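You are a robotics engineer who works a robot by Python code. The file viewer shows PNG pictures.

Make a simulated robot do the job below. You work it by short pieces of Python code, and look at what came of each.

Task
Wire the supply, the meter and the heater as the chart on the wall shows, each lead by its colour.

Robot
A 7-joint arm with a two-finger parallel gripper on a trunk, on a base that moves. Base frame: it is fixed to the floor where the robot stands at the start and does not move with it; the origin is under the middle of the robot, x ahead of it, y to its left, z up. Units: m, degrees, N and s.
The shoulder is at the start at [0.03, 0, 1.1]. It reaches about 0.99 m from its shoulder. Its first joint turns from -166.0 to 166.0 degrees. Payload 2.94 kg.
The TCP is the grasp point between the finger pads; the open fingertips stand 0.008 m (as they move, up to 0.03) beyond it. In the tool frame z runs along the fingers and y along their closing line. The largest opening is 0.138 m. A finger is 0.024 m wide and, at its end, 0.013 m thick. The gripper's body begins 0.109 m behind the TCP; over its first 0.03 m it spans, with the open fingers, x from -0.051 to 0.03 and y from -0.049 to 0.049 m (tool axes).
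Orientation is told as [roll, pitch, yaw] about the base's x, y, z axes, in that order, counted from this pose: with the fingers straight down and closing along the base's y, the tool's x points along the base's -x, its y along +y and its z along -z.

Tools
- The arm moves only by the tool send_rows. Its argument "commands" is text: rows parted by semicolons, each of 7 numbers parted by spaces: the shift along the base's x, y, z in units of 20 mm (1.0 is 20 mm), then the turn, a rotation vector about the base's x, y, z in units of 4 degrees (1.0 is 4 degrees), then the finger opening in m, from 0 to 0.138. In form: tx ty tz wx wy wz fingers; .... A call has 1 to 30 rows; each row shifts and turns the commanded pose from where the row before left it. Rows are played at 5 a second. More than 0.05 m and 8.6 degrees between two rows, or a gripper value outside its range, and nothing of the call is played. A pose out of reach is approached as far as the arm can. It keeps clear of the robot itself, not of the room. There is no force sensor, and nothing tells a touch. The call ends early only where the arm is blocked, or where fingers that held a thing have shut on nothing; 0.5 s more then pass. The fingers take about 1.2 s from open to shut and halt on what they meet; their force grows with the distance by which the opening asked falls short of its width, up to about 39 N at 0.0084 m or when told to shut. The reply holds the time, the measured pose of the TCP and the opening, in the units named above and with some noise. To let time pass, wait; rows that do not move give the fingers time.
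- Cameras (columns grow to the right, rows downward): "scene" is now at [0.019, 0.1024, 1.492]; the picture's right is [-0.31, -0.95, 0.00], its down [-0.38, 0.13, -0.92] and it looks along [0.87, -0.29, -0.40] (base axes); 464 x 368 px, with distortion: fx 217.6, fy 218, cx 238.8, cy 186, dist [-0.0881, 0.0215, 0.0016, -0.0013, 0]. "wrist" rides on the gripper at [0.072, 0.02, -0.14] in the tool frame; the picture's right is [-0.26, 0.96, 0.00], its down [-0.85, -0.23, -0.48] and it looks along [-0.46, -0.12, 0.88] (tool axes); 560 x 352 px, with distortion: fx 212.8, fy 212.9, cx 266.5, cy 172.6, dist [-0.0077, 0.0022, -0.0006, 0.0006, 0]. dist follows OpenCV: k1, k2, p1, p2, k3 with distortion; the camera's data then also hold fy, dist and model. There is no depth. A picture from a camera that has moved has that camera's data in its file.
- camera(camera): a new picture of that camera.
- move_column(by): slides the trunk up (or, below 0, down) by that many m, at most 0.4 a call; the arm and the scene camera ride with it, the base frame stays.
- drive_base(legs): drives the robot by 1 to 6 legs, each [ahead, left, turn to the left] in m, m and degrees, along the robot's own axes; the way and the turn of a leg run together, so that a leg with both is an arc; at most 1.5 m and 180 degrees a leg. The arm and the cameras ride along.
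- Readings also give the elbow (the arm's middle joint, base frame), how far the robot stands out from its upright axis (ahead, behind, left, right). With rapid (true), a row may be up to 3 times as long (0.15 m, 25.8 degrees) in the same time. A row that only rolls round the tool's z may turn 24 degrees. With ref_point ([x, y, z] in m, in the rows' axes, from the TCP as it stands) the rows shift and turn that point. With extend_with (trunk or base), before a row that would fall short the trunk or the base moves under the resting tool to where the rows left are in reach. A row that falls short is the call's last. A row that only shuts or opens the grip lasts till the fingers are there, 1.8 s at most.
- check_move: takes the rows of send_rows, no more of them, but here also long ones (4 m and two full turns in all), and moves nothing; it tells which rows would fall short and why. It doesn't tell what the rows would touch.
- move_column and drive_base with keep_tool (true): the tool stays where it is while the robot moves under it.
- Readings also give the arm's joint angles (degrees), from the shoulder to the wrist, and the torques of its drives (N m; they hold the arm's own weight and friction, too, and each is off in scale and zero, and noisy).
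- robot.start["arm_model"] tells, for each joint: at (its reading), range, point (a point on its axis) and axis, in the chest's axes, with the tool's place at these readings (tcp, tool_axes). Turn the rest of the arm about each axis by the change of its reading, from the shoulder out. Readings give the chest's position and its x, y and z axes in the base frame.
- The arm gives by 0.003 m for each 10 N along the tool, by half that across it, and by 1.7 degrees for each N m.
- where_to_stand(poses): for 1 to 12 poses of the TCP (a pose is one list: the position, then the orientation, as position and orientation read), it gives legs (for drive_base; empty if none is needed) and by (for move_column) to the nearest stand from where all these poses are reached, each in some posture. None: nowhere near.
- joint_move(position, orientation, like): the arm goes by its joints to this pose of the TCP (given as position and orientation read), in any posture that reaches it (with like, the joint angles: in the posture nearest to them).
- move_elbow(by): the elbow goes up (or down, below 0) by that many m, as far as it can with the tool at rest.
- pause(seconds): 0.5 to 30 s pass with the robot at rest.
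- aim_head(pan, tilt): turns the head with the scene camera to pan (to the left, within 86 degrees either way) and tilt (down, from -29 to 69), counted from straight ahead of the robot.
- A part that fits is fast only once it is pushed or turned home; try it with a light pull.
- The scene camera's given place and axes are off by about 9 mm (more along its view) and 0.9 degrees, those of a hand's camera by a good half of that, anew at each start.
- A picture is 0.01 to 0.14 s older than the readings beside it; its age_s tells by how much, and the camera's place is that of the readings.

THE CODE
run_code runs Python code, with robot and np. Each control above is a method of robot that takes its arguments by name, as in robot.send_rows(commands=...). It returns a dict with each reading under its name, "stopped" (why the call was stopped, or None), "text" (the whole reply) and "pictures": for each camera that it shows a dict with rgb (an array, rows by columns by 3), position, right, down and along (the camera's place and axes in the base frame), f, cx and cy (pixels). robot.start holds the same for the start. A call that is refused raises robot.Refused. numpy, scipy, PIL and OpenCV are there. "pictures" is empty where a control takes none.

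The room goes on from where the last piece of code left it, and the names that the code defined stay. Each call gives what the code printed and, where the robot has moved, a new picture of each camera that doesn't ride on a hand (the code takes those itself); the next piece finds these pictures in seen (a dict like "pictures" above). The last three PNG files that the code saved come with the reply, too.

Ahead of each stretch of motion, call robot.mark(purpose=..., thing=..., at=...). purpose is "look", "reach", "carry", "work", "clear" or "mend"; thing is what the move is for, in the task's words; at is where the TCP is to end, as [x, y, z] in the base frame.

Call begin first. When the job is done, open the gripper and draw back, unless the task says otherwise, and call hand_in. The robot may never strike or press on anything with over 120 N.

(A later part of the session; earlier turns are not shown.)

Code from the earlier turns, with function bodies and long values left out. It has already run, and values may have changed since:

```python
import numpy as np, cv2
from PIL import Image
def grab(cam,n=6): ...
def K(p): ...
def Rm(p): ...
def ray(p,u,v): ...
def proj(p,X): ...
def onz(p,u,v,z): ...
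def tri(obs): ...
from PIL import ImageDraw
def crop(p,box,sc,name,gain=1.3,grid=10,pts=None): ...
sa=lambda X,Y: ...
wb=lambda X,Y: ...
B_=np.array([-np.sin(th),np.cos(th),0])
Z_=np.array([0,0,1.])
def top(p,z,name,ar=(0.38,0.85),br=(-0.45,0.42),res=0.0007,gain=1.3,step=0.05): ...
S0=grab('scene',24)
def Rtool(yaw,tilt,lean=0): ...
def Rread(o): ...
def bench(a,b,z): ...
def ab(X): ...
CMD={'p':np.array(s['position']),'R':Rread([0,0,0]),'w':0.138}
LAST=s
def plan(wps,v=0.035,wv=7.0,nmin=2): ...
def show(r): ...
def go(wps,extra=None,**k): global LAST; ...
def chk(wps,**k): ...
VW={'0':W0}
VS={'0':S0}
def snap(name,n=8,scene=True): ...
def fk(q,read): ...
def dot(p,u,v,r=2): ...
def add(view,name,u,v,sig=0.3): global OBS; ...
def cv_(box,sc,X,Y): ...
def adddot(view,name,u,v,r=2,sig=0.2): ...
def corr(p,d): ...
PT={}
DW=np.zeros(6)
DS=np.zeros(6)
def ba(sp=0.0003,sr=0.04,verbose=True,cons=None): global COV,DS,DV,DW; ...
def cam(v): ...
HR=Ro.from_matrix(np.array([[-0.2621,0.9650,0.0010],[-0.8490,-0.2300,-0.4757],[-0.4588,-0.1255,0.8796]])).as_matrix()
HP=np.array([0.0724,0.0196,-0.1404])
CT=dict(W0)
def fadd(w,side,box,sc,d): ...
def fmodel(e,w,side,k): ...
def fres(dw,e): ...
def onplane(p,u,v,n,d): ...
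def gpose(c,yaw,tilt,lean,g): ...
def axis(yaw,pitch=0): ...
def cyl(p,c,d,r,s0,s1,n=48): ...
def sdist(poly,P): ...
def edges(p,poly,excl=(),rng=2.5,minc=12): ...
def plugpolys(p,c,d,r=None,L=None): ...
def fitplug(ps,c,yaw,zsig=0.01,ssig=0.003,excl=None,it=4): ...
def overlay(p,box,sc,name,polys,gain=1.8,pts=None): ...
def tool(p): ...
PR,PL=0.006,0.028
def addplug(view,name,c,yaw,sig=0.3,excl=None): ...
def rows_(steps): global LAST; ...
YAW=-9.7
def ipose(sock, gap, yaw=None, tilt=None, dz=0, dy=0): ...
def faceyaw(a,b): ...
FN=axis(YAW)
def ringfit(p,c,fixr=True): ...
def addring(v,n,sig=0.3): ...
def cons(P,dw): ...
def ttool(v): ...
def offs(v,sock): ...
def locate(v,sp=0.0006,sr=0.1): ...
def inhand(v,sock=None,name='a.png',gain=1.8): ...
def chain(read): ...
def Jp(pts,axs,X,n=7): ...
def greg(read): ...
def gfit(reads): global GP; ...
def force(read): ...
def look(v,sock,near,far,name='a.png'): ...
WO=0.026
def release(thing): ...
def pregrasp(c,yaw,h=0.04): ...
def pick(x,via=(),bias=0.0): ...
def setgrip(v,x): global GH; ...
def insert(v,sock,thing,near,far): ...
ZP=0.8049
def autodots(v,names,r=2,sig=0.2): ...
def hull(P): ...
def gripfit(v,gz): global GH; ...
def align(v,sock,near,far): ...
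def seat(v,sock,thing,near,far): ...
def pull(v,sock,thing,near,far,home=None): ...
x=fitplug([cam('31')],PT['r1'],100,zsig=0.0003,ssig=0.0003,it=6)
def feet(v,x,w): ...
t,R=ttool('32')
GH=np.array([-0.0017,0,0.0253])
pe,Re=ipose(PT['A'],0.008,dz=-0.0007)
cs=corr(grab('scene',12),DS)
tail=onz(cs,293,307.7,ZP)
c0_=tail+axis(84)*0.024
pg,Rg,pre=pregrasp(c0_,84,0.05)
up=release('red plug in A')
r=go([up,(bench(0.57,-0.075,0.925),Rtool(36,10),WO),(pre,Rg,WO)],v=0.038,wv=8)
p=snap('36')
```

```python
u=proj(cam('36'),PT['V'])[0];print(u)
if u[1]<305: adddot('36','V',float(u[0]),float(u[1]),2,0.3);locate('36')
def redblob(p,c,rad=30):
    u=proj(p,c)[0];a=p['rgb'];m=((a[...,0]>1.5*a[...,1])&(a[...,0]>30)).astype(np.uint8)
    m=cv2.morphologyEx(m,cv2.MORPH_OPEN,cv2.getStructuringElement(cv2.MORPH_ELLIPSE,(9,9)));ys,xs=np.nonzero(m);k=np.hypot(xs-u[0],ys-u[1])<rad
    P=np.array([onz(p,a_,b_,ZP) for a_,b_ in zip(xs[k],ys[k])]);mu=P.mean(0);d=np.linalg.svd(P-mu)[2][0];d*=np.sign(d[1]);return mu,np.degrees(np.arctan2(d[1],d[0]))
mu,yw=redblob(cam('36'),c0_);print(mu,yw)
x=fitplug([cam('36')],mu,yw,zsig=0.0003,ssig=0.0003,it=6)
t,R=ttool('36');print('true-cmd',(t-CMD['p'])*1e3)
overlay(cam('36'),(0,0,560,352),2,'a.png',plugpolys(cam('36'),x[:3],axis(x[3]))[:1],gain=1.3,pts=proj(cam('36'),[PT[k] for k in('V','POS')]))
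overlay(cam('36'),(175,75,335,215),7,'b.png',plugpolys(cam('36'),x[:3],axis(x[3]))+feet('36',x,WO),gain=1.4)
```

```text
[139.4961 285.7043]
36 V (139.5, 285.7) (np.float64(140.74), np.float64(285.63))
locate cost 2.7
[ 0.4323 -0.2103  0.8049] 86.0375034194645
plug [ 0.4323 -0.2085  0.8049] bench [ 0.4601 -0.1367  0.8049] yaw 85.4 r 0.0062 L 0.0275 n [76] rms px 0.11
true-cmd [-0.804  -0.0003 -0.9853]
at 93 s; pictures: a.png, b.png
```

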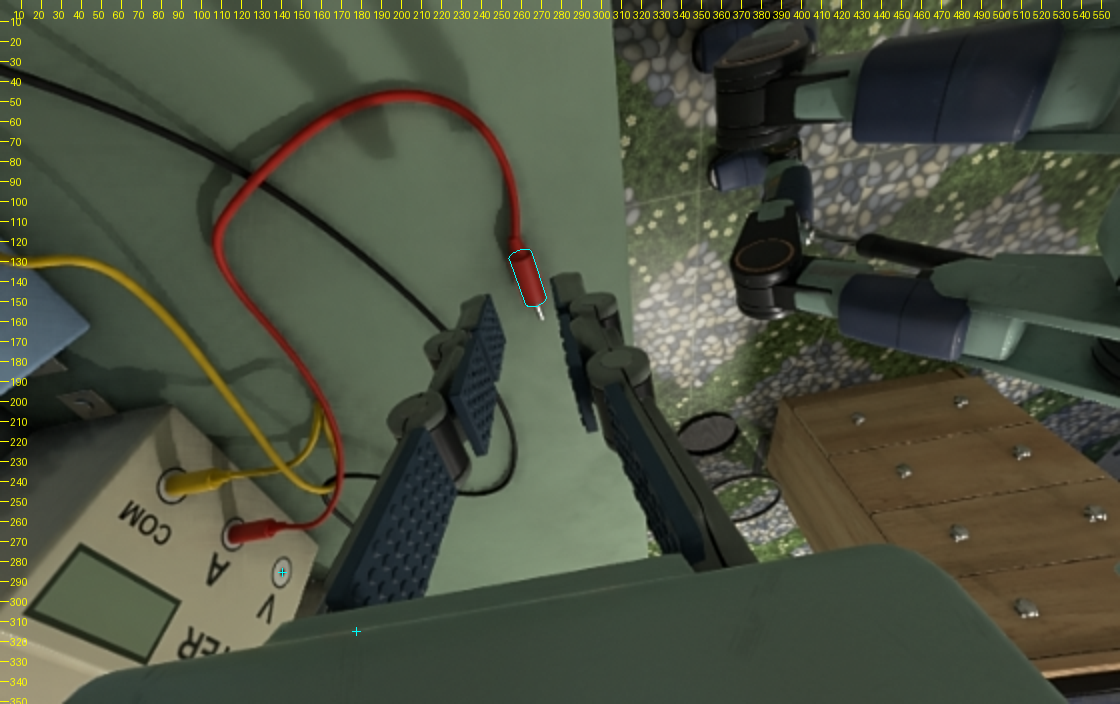

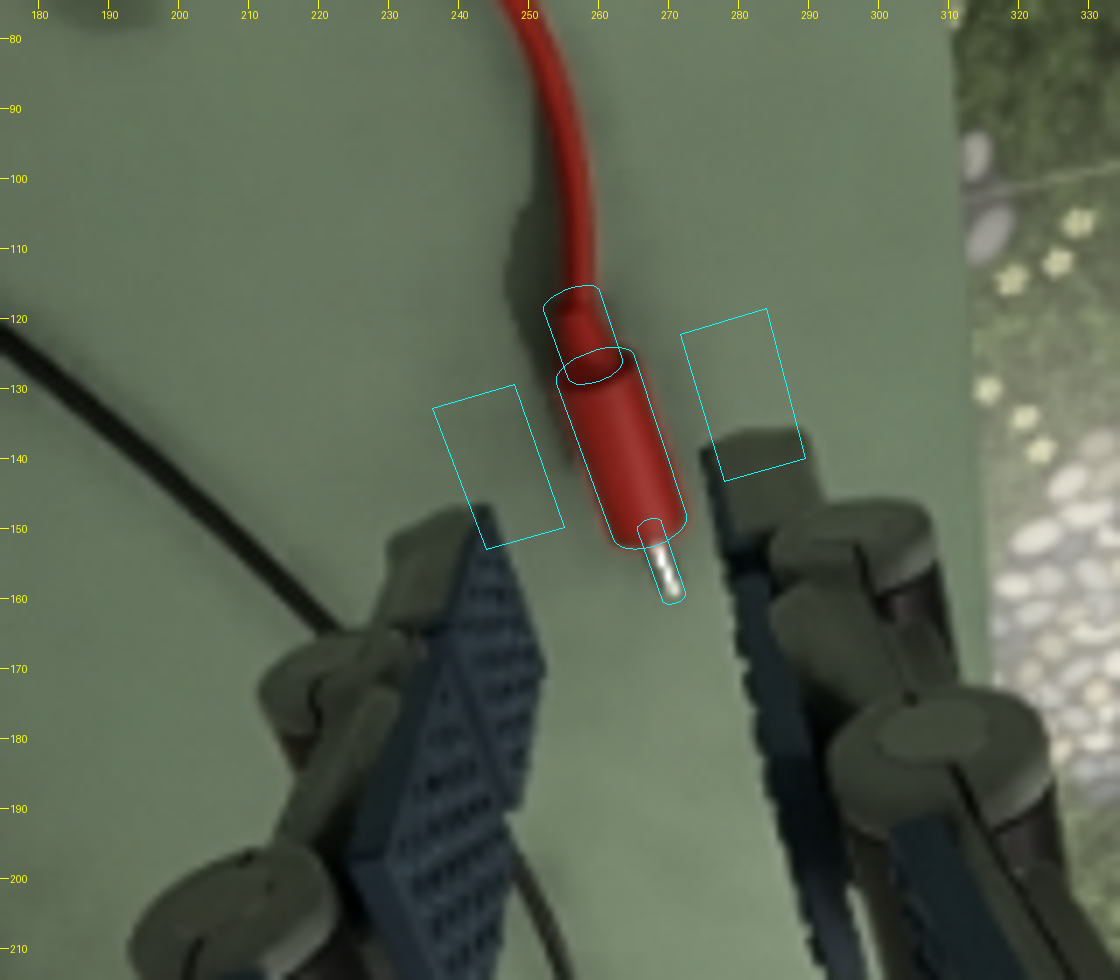

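```python
r=pick(x,bias=0.0004)
p=snap('37',scene=False);setgrip('37',x);GH=gripfit('37',float(np.clip(GH[2],0.0253,0.0262)))
assert 0.011<r['width']<0.0145 and CMD['w']==0 and -0.004<GH[0]<0.0005
pe,Re=ipose(PT['POS'],0.008,dz=-0.0004)
robot.mark(purpose='carry',thing='red lead to the supply POS socket',at=list(map(float,pe)))
r=go([(CMD['p']+Z_*0.04+B_*0.012,Rtool(x[3]-6,10),0),(bench(0.515,0.08,0.925),Rtool(35,10),0),(bench(0.638,0.178,0.895),Rtool(-5,10),0),(pe,Re,0)],v=0.034,wv=7.5)
p=snap('38');force(r)
align('38','POS',['GND'],['V']);offs('38','POS')
inhand('38','POS',gain=1.7)
crop(p,(0,0,560,352),2,'b.png',grid=20,gain=1.4,pts=proj(cam('38'),[PT[k] for k in('A','V','GND','POS','COM')]))
crop(VS['38'],(140,215,340,335),6,'c.png')
```

```text
6 rows
t 95.0 stopped None pos [0.43, -0.2139, 0.83] ori [0.0, -9.8, 85.7] w 0.0129
  q [30.7, 37.5, -3.1, 107.4, 16.0, 41.0, -131.6] tau [0.47, -15.58, 0.07, -5.69, -0.08, 0.28, -0.02] elbow [0.2404, -0.1301, 1.3662] chest [0.001, 0.0019, 1.1002]
  err mm [-1.8476  0.4526 -0.122 ] deg [-0.1994  0.0155  0.3094]
hand pushes: ahead -0.6 left -0.5 up -0.4 N res [-0.27  0.13 -0.04 -0.13 -0.04  0.02  0.03]
plug in tool [ 0.0005 -0.0017  0.0248]
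37 grip fit gx -0.0009 n 6
17 rows
t 98.9 stopped None pos [0.6827, 0.077, 0.8631] ori [0.0, -9.9, -9.6] w 0.0129
  q [-21.8, 53.7, -24.3, 72.5, 22.1, 48.6, 4.5] tau [0.41, -21.18, -2.37, -7.61, -0.02, -0.33, -0.05] elbow [0.3227, 0.1012, 1.2906] chest [0.0001, -0.0007, 1.0988]
  err mm [-0.0828  2.0176 -0.1695] deg [0.0168 0.0986 0.1   ]
hand pushes: ahead -0.1 left 0.0 up 0.6 N res [ 0.01 -0.25 -0.    0.19  0.01 -0.02 -0.02]
38 GND (401.3, 158.4) (np.float64(402.85), np.float64(159.32))
locate cost 4.0
38 V (149.4, 218.4) (np.float64(150.14), np.float64(218.15))
locate cost 5.4
ring off mm [ 0.1398 -0.081  10.4011] n 29 rms mm 0.04
38 POS [272.304  189.7114]
locate cost 5.6
38 hole - tip: ahead 9.6 left -1.9 up 0.7 mm | true-cmd: -1.6 1.8 -0.3 [0.11 0.06 0.03]
at 99 s; pictures: scene, a.png, b.png, c.png
```

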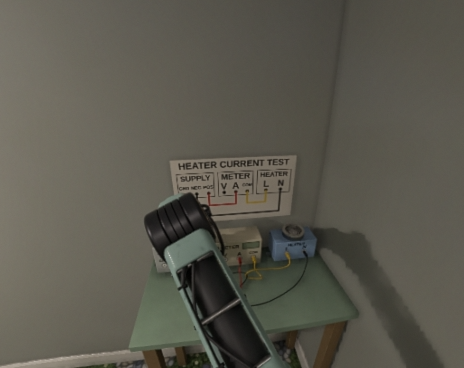

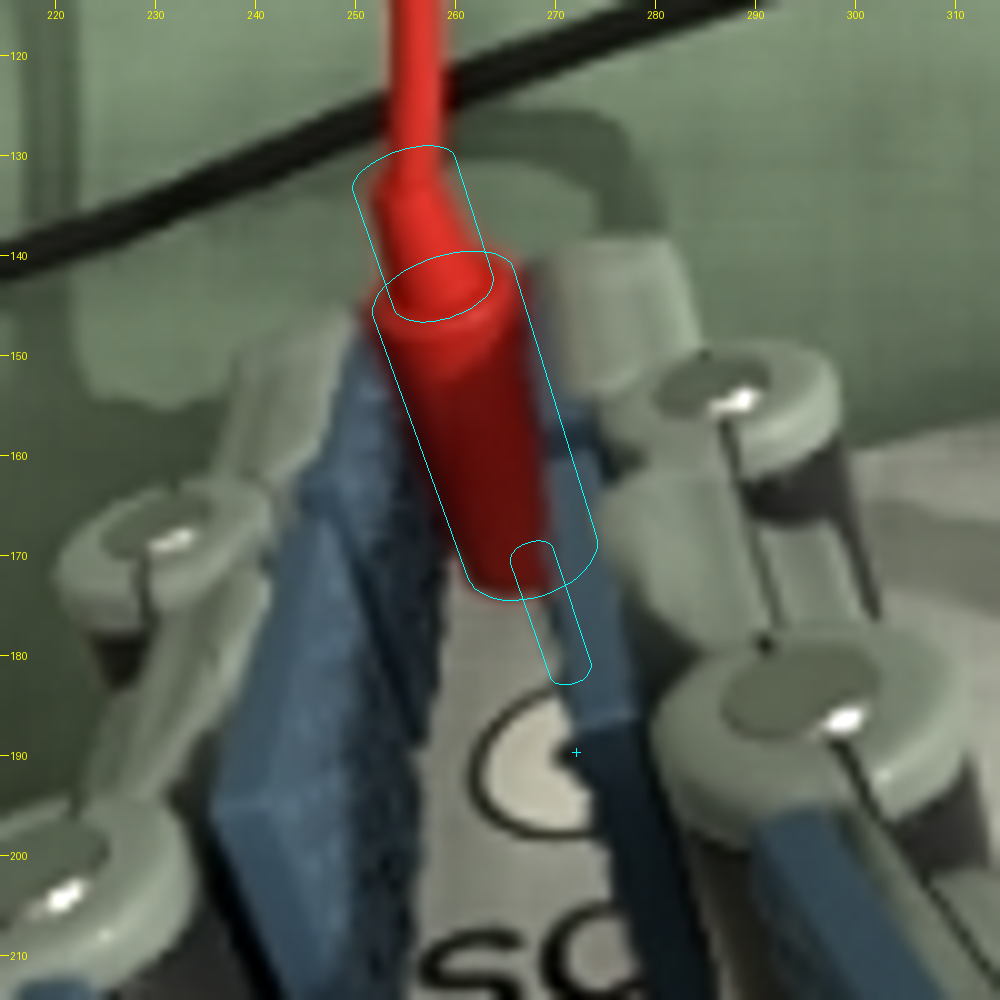

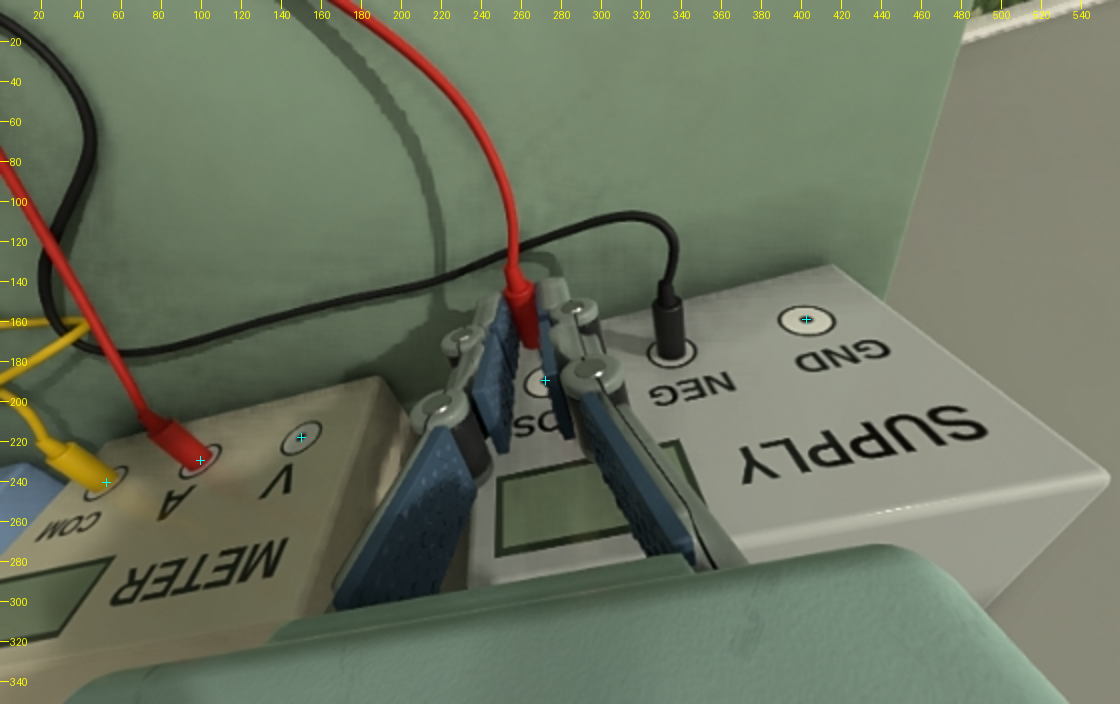

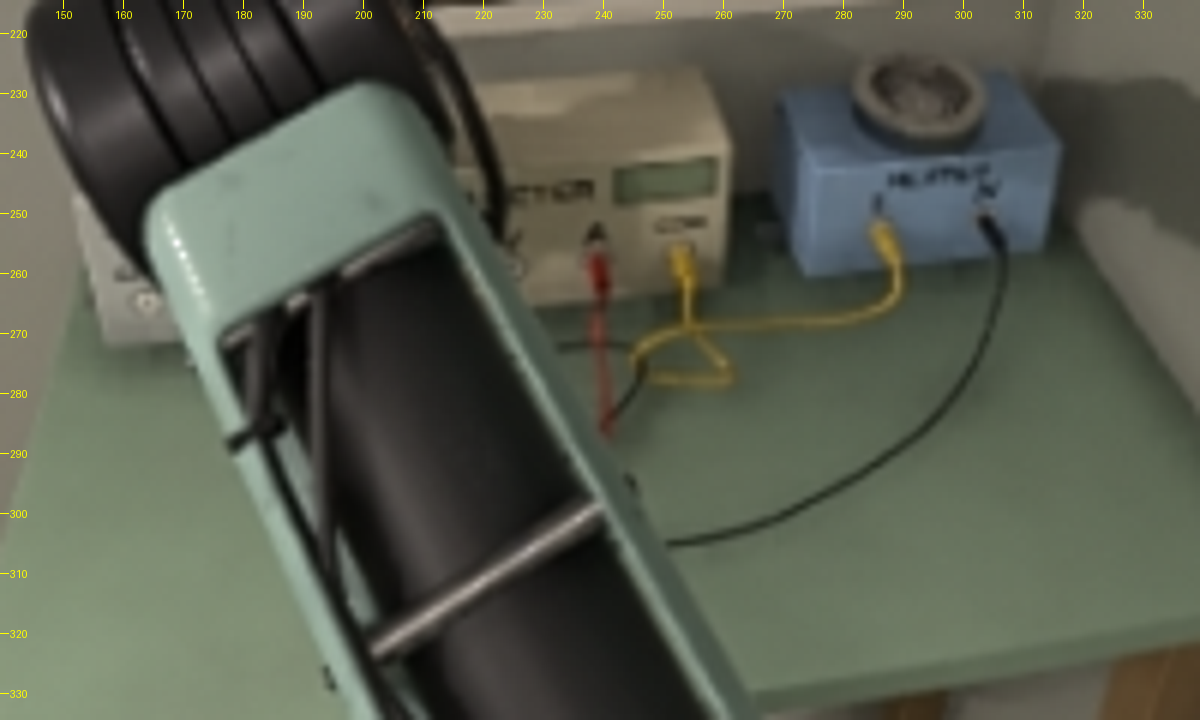

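```python
def pull(v,sock,thing,near,far,home=None):
    d=(force(LAST)@FN+3.5)/1850;tg=CMD['p']-FN*d
    robot.mark(purpose='work',thing='light pull on the %s in %s'%(thing,sock),at=list(map(float,tg)))
    go([(tg,CMD['R'],0)],v=0.008);return look(v+'c',sock,near,far,'c.png')
home=insert('38','POS','red plug',['GND'],['V'])
if '38b' in VW and offs('38b','POS')@FN<-0.0138: pull('38','POS','red plug',['GND'],['V'])
```

```text
38 hole - tip: ahead 9.6 left -1.9 up 0.7 mm | true-cmd: -1.6 1.8 -0.3 [0.11 0.06 0.03]
5 rows
t 100.3 stopped None pos [0.6972, 0.0716, 0.8638] ori [0.1, -9.7, -9.5] w 0.0129
  q [-20.0, 56.1, -23.9, 67.4, 22.1, 51.2, 4.4] tau [2.28, -21.08, -3.79, -8.15, -0.47, -1.39, 0.0] elbow [0.3317, 0.0923, 1.2746] chest [-0.0004, -0.0005, 1.0988]
  err mm [-1.9048  0.9897  0.5142] deg [0.1472 0.2794 0.2171]
hand pushes: ahead 4.2 left -1.7 up -1.6 N res [-0.04 -0.29  0.04  0.21 -0.   -0.02 -0.  ]
38a GND (405.6, 143.9) (np.float64(406.45), np.float64(144.36))
locate cost 1.1
38a V (141.2, 208.0) (np.float64(142.18), np.float64(207.48))
locate cost 3.6
38a hole - tip: ahead -5.7 left -0.2 up 0.1 mm | true-cmd: -3.0 1.5 0.4 [0.32 0.2  0.28]
hand pushes: ahead 4.2 left -1.7 up -1.6 N res [-0.04 -0.29  0.04  0.21 -0.   -0.02 -0.  ]
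5 rows
t 101.5 stopped None pos [0.7075, 0.0715, 0.8642] ori [0.1, -8.8, -9.5] w 0.0129
  q [-18.7, 58.6, -23.7, 62.2, 21.9, 54.7, 5.1] tau [4.42, -22.76, -5.8, -13.25, -0.6, -5.15, 0.01] elbow [0.3405, 0.0905, 1.2589] chest [-0.0015, -0.0003, 1.0998]
  err mm [-8.3618  3.754   0.9142] deg [0.2974 1.1667 0.2163]
hand pushes: ahead 17.6 left -0.9 up -3.4 N res [ 0.12  0.51 -0.03 -0.38  0.02  0.04  0.02]
38b GND (405.4, 134.5) (np.float64(407.73), np.float64(134.84))
locate cost 5.3
38b V (135.9, 200.7) (np.float64(136.37), np.float64(201.07))
locate cost 6.5
38b hole - tip: ahead -15.0 left -0.5 up 0.2 mm | true-cmd: -10.3 1.9 0.9 [0.37 1.2  0.19]
38b hole - tip: ahead -15.0 left -0.5 up 0.2 mm | true-cmd: -10.3 1.9 0.9 [0.37 1.2  0.19]
hand pushes: ahead 17.6 left -0.9 up -3.4 N res [ 0.12  0.51 -0.03 -0.38  0.02  0.04  0.02]
3 rows
t 102.5 stopped None pos [0.707, 0.0715, 0.8637] ori [0.4, -10.1, -9.6] w 0.0129
  q [-19.3, 57.1, -23.7, 65.3, 22.0, 51.8, 4.6] tau [1.57, -20.8, -3.9, -5.67, -0.75, 0.36, 0.05] elbow [0.3376, 0.0946, 1.271] chest [0.0, 0.0008, 1.0995]
  err mm [2.394  1.83   0.4142] deg [ 0.3715 -0.1646  0.1698]
hand pushes: ahead -2.2 left -3.3 up -0.1 N res [-0.74 -0.41 -0.28  0.48 -0.02 -0.05  0.02]
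38c GND (406.9, 134.9) (np.float64(407.94), np.float64(134.86))
locate cost 1.0
38c V (134.8, 201.5) (np.float64(135.95), np.float64(201.45))
locate cost 3.3
38c hole - tip: ahead -15.2 left -0.5 up 0.3 mm | true-cmd: 0.7 1.8 0.0 [ 0.28 -0.11  0.23]
at 103 s; pictures: scene, b.png, a.png, c.png
```

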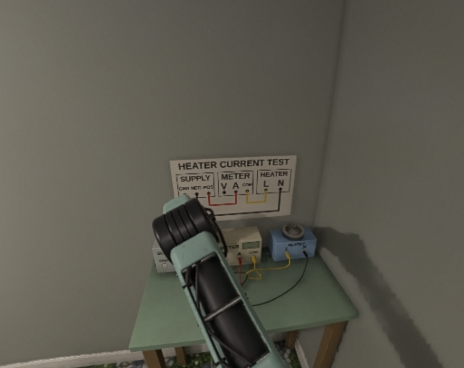

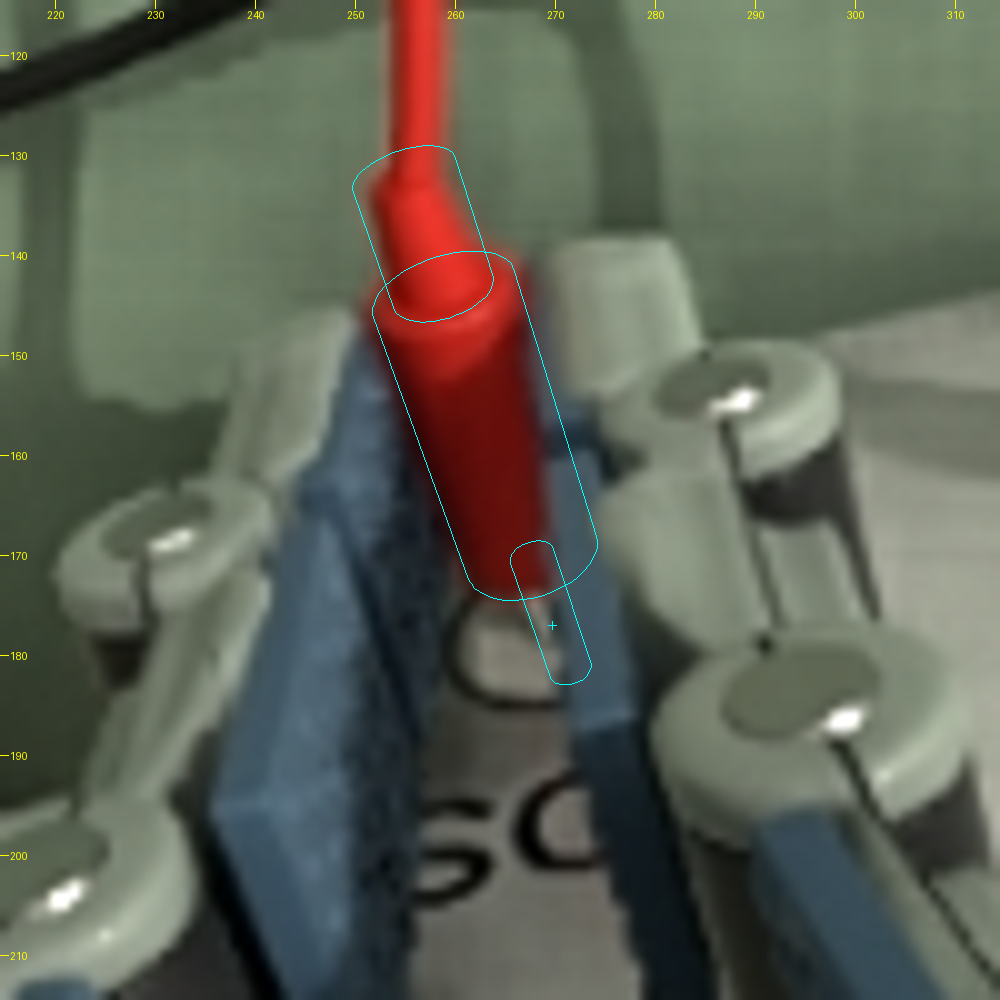

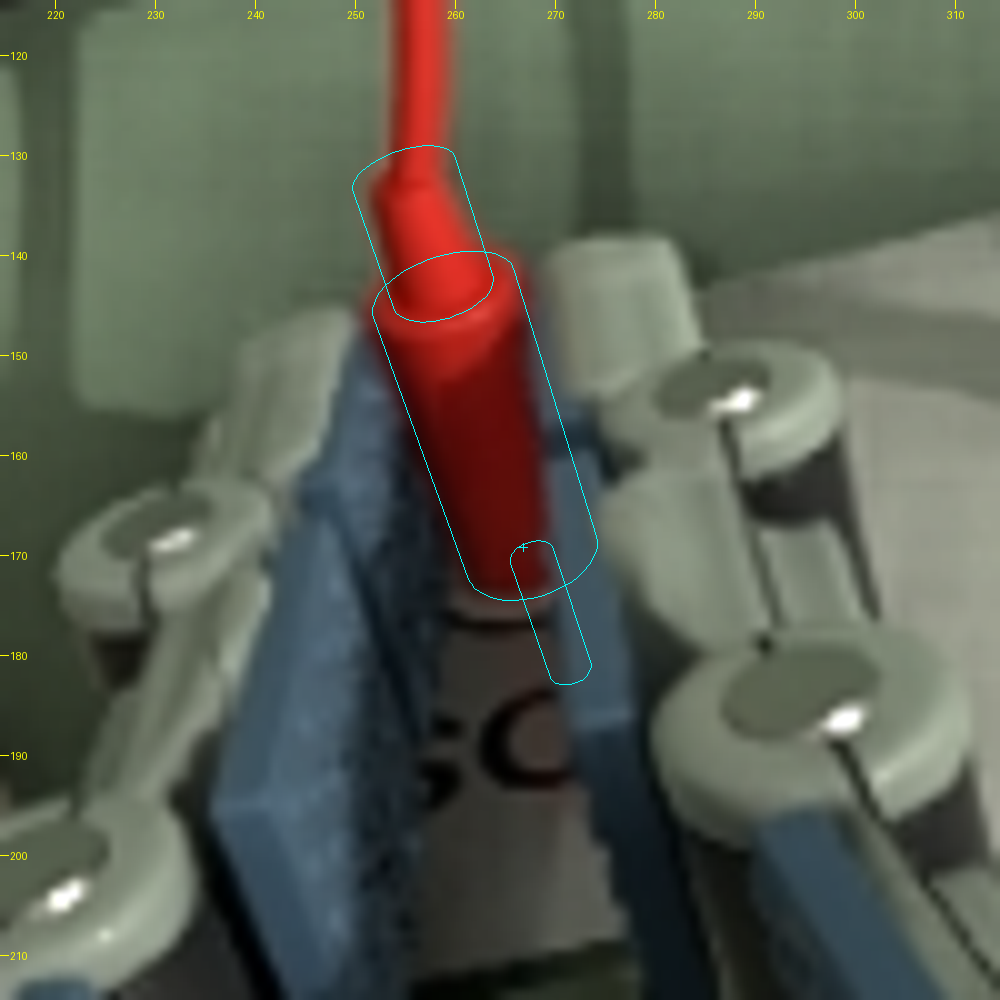

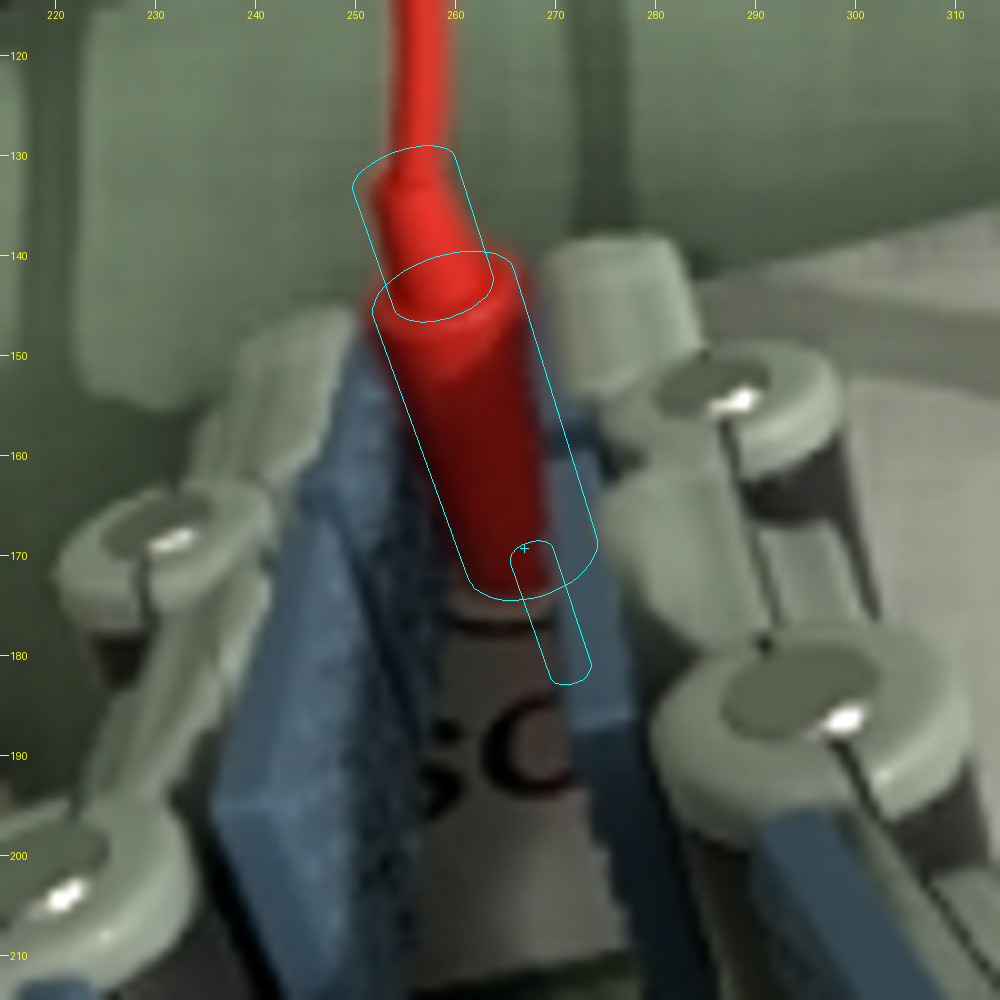

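```python
OCC=[hull([(170,170),(190,198),(140,278),(70,268),(120,205)]),hull([(70,262),(110,250),(150,320),(110,330)]),hull([(350,122),(420,133),(492,175),(480,235),(415,220),(352,160)]),hull([(415,210),(475,205),(450,280),(390,280)])]
def visible(pos,R):
    q=dict(CT);q['position']=pos+R@HP;q['right'],q['down'],q['along']=HR@R.T
    P=np.array([PT[k]-FN*d for k in('NEG','POS','A','COM','L','N') for d in (0,0.03)]);uv=proj(corr(q,DW),P)
    return min(min(sdist(h,uv).min() for h in OCC),(270-uv[:,1]).min(),uv[:,0].min()-5,(555-uv[:,0]).min())
best=sorted([(visible(bench(a,b,z),Rtool(YAW,tl)),a,b,z,tl) for a in(0.48,0.5,0.52,0.54) for b in np.arange(-0.04,0.2,0.02) for z in(0.98,1.0,1.03,1.06) for tl in (10,20,30)],reverse=True)
print(best[:3],[b for b in best if b[4]==10][:2],[b for b in best if b[4]==20][:2])
cand=[b for b in best if b[0]>6];bb=min(cand,key=lambda b:(b[4],-b[0])) if cand else best[0]
pf=bench(*bb[1:4]);print(bb)
up=release('red plug in POS')
robot.mark(purpose='clear',thing='the wired bench',at=list(map(float,pf)))
r=go([up,(pf,Rtool(YAW,bb[4]),0.138)],v=0.035)
p=snap('39',12)
crop(p,(0,0,560,352),2,'a.png',grid=0,gain=1.4)
crop(VS['39'],(140,150,340,335),6,'c.png')
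```

```text
[(np.float64(27.80441568911037), 0.54, np.float64(-0.04), 1.06, 30), (np.float64(26.973767554446773), 0.54, np.float64(0.07999999999999999), 1.06, 30), (np.float64(24.77412898377455), 0.54, np.float64(0.18), 1.06, 30)] [(np.float64(-1.67257940243853), 0.54, np.float64(0.13999999999999999), 1.06, 10), (np.float64(-4.544908065333978), 0.54, np.float64(0.12), 1.06, 10)] [(np.float64(12.568696532755522), 0.54, np.float64(0.12), 1.06, 20), (np.float64(10.291154636347773), 0.52, np.float64(0.13999999999999999), 1.06, 20)]
(np.float64(12.568696532755522), 0.54, np.float64(0.12), 1.06, 20)
t 103.2 stopped None pos [0.7042, 0.0702, 0.8622] ori [-0.1, -10.1, -9.4] w 0.0258
  q [-19.6, 57.1, -23.9, 65.6, 21.7, 51.6, 4.8] tau [-0.04, -21.01, -2.96, -8.3, -0.16, -0.2, 0.01] elbow [0.3372, 0.0954, 1.2721] chest [-0.0004, 0.0007, 1.0995]
  err mm [-0.406   0.53   -1.0858] deg [-0.1137 -0.0823  0.2825]
10 rows
t 105.6 stopped None pos [0.5531, 0.032, 1.0598] ori [0.1, -20.3, -9.6] w 0.1378
  q [-37.4, 14.0, -36.1, 105.8, 5.6, 43.0, 9.7] tau [0.7, -10.61, -0.85, -8.77, -0.08, -0.47, -0.06] elbow [0.1305, 0.0519, 1.4444] chest [0.0009, 0.001, 1.0992]
  err mm [ 0.8607 -0.1205 -0.2   ] deg [ 0.0423 -0.3115  0.1344]
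at 106 s; pictures: scene, a.png, c.png
```

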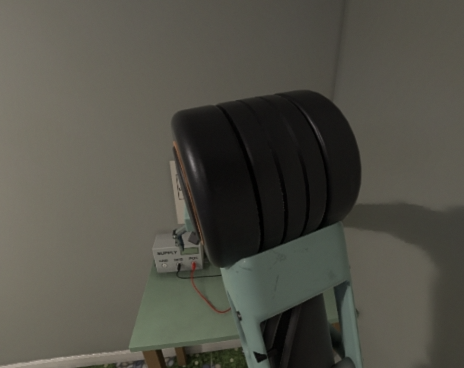

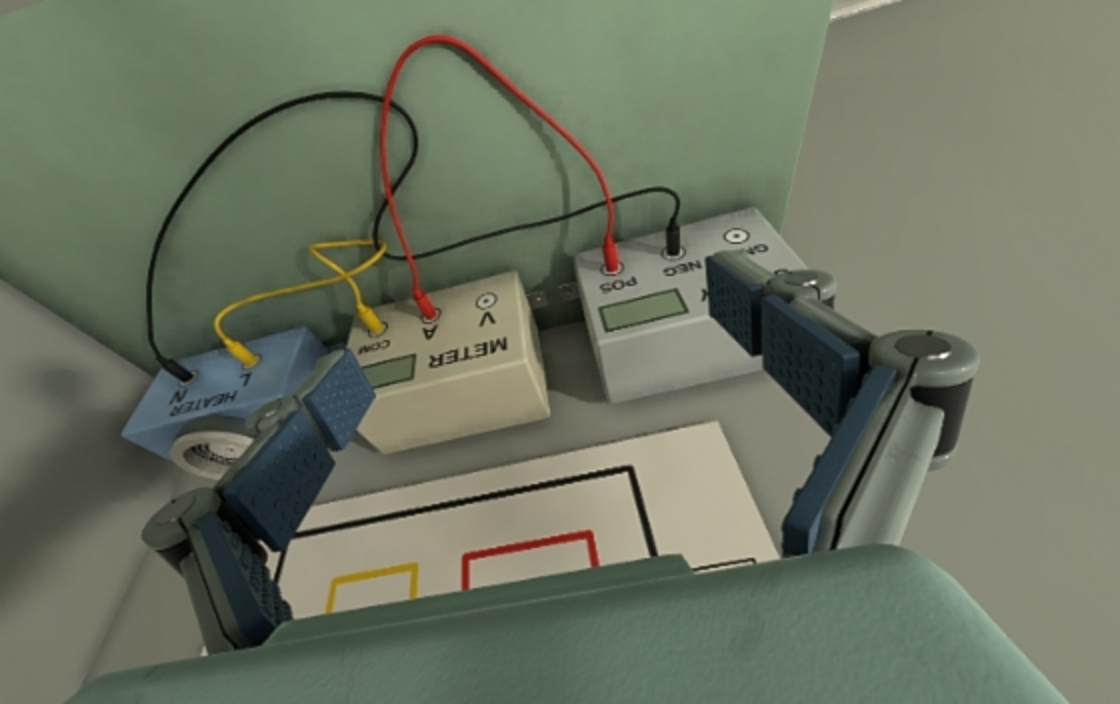

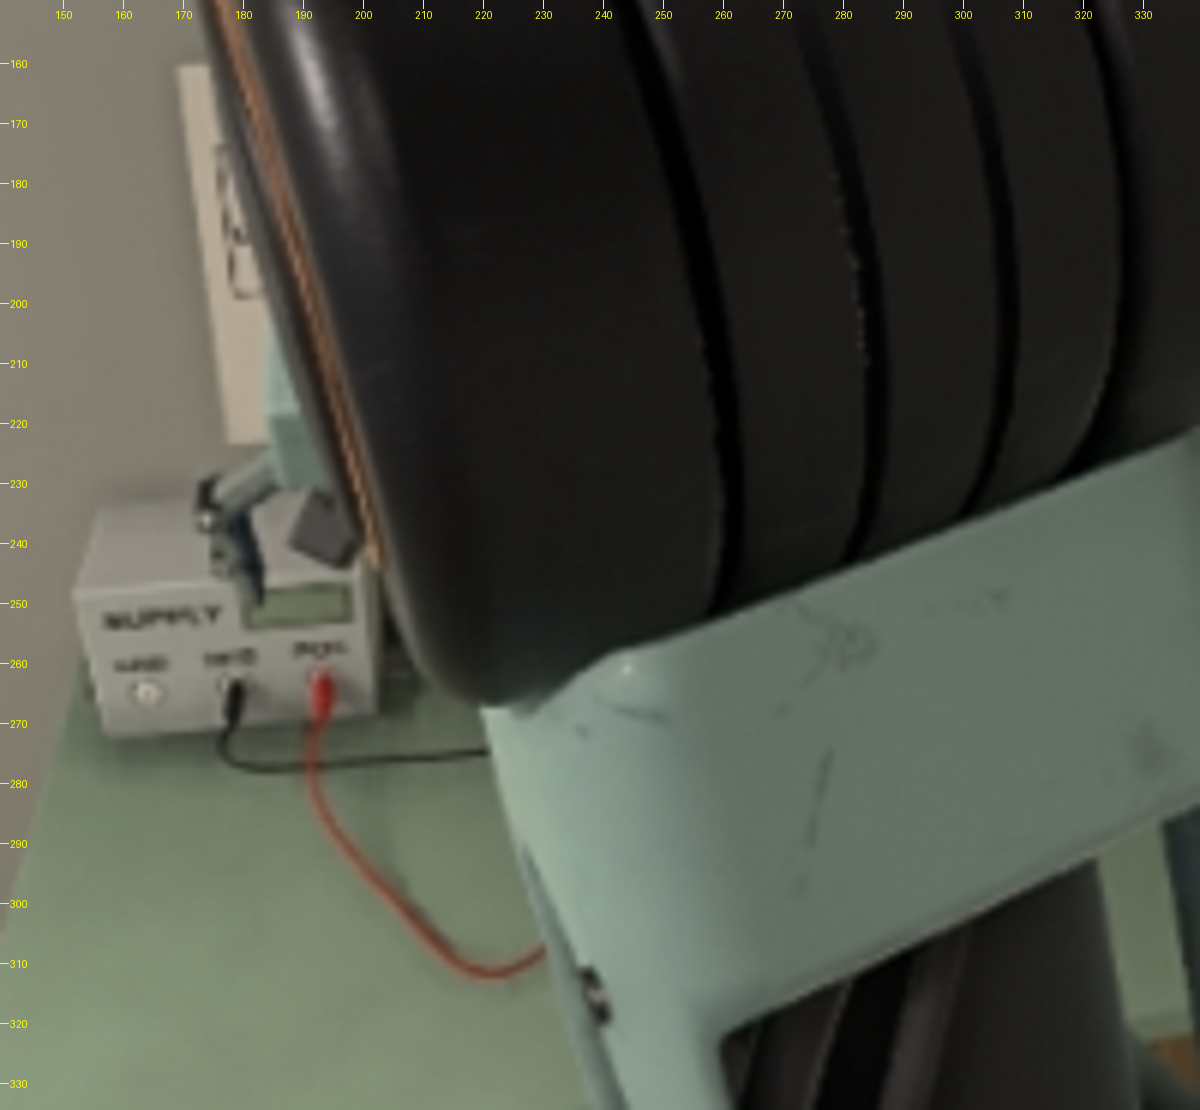

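```python
autodots('39',['GND','V']);locate('39');q=cam('39')
tiles=[]
for k in('NEG','POS','A','COM','L','N'):
    c=PT[k]-FN*(PL/2-0.001);u=proj(q,c)[0].astype(int);box=(int(u[0]-20),int(u[1]-20),int(u[0]+20),int(u[1]+20))
    overlay(q,box,10,'t.png',plugpolys(q,c,FN)[:1],gain=1.6);im=Image.open('t.png').copy();ImageDraw.Draw(im).text((180,380),k,fill='white');tiles.append(np.array(im))
import os;os.remove('t.png')
Image.fromarray(np.vstack([np.hstack(tiles[:3]),np.hstack(tiles[3:])])).save('a.png')
crop(S0,(165,152,300,226),9,'b.png',grid=0,gain=1.5)
```

```text
39 GND (367.2, 117.3) (np.float64(367.77), np.float64(117.5))
39 V (241.6, 149.7) (np.float64(242.49), np.float64(150.0))
locate cost 3.6
at 106 s; pictures: a.png, b.png
```

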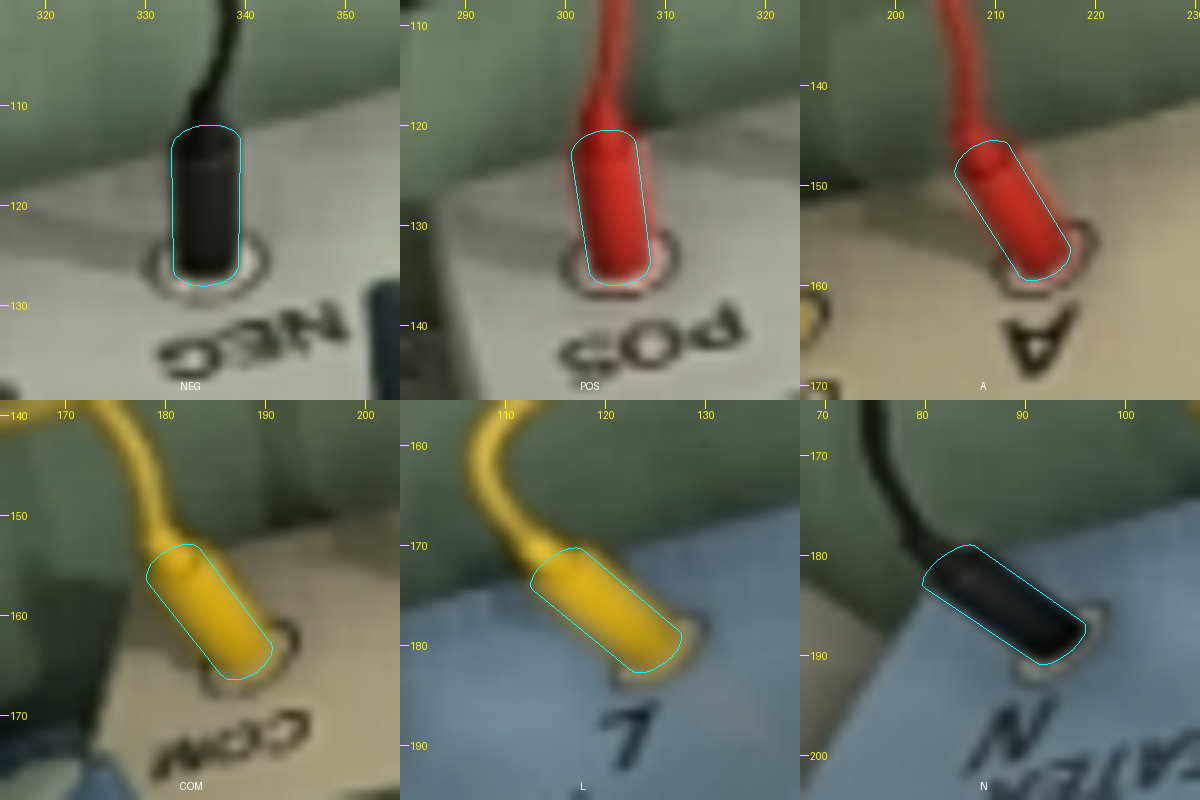

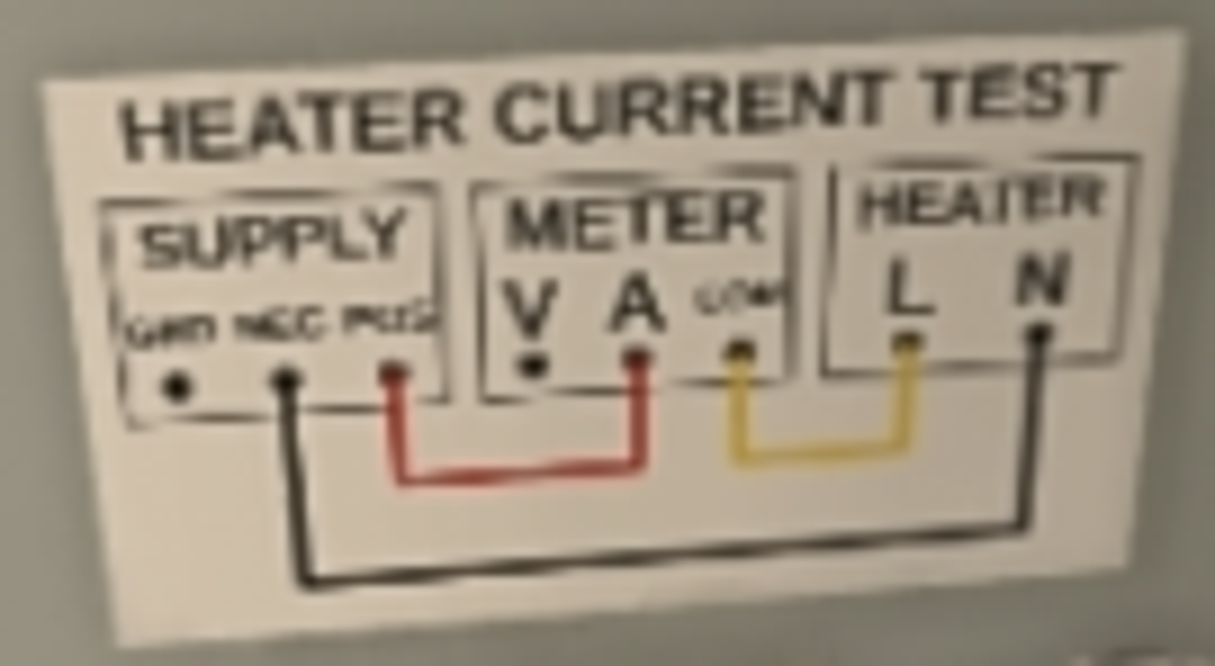

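Request:
hand_in()

```text
Handed in.
```

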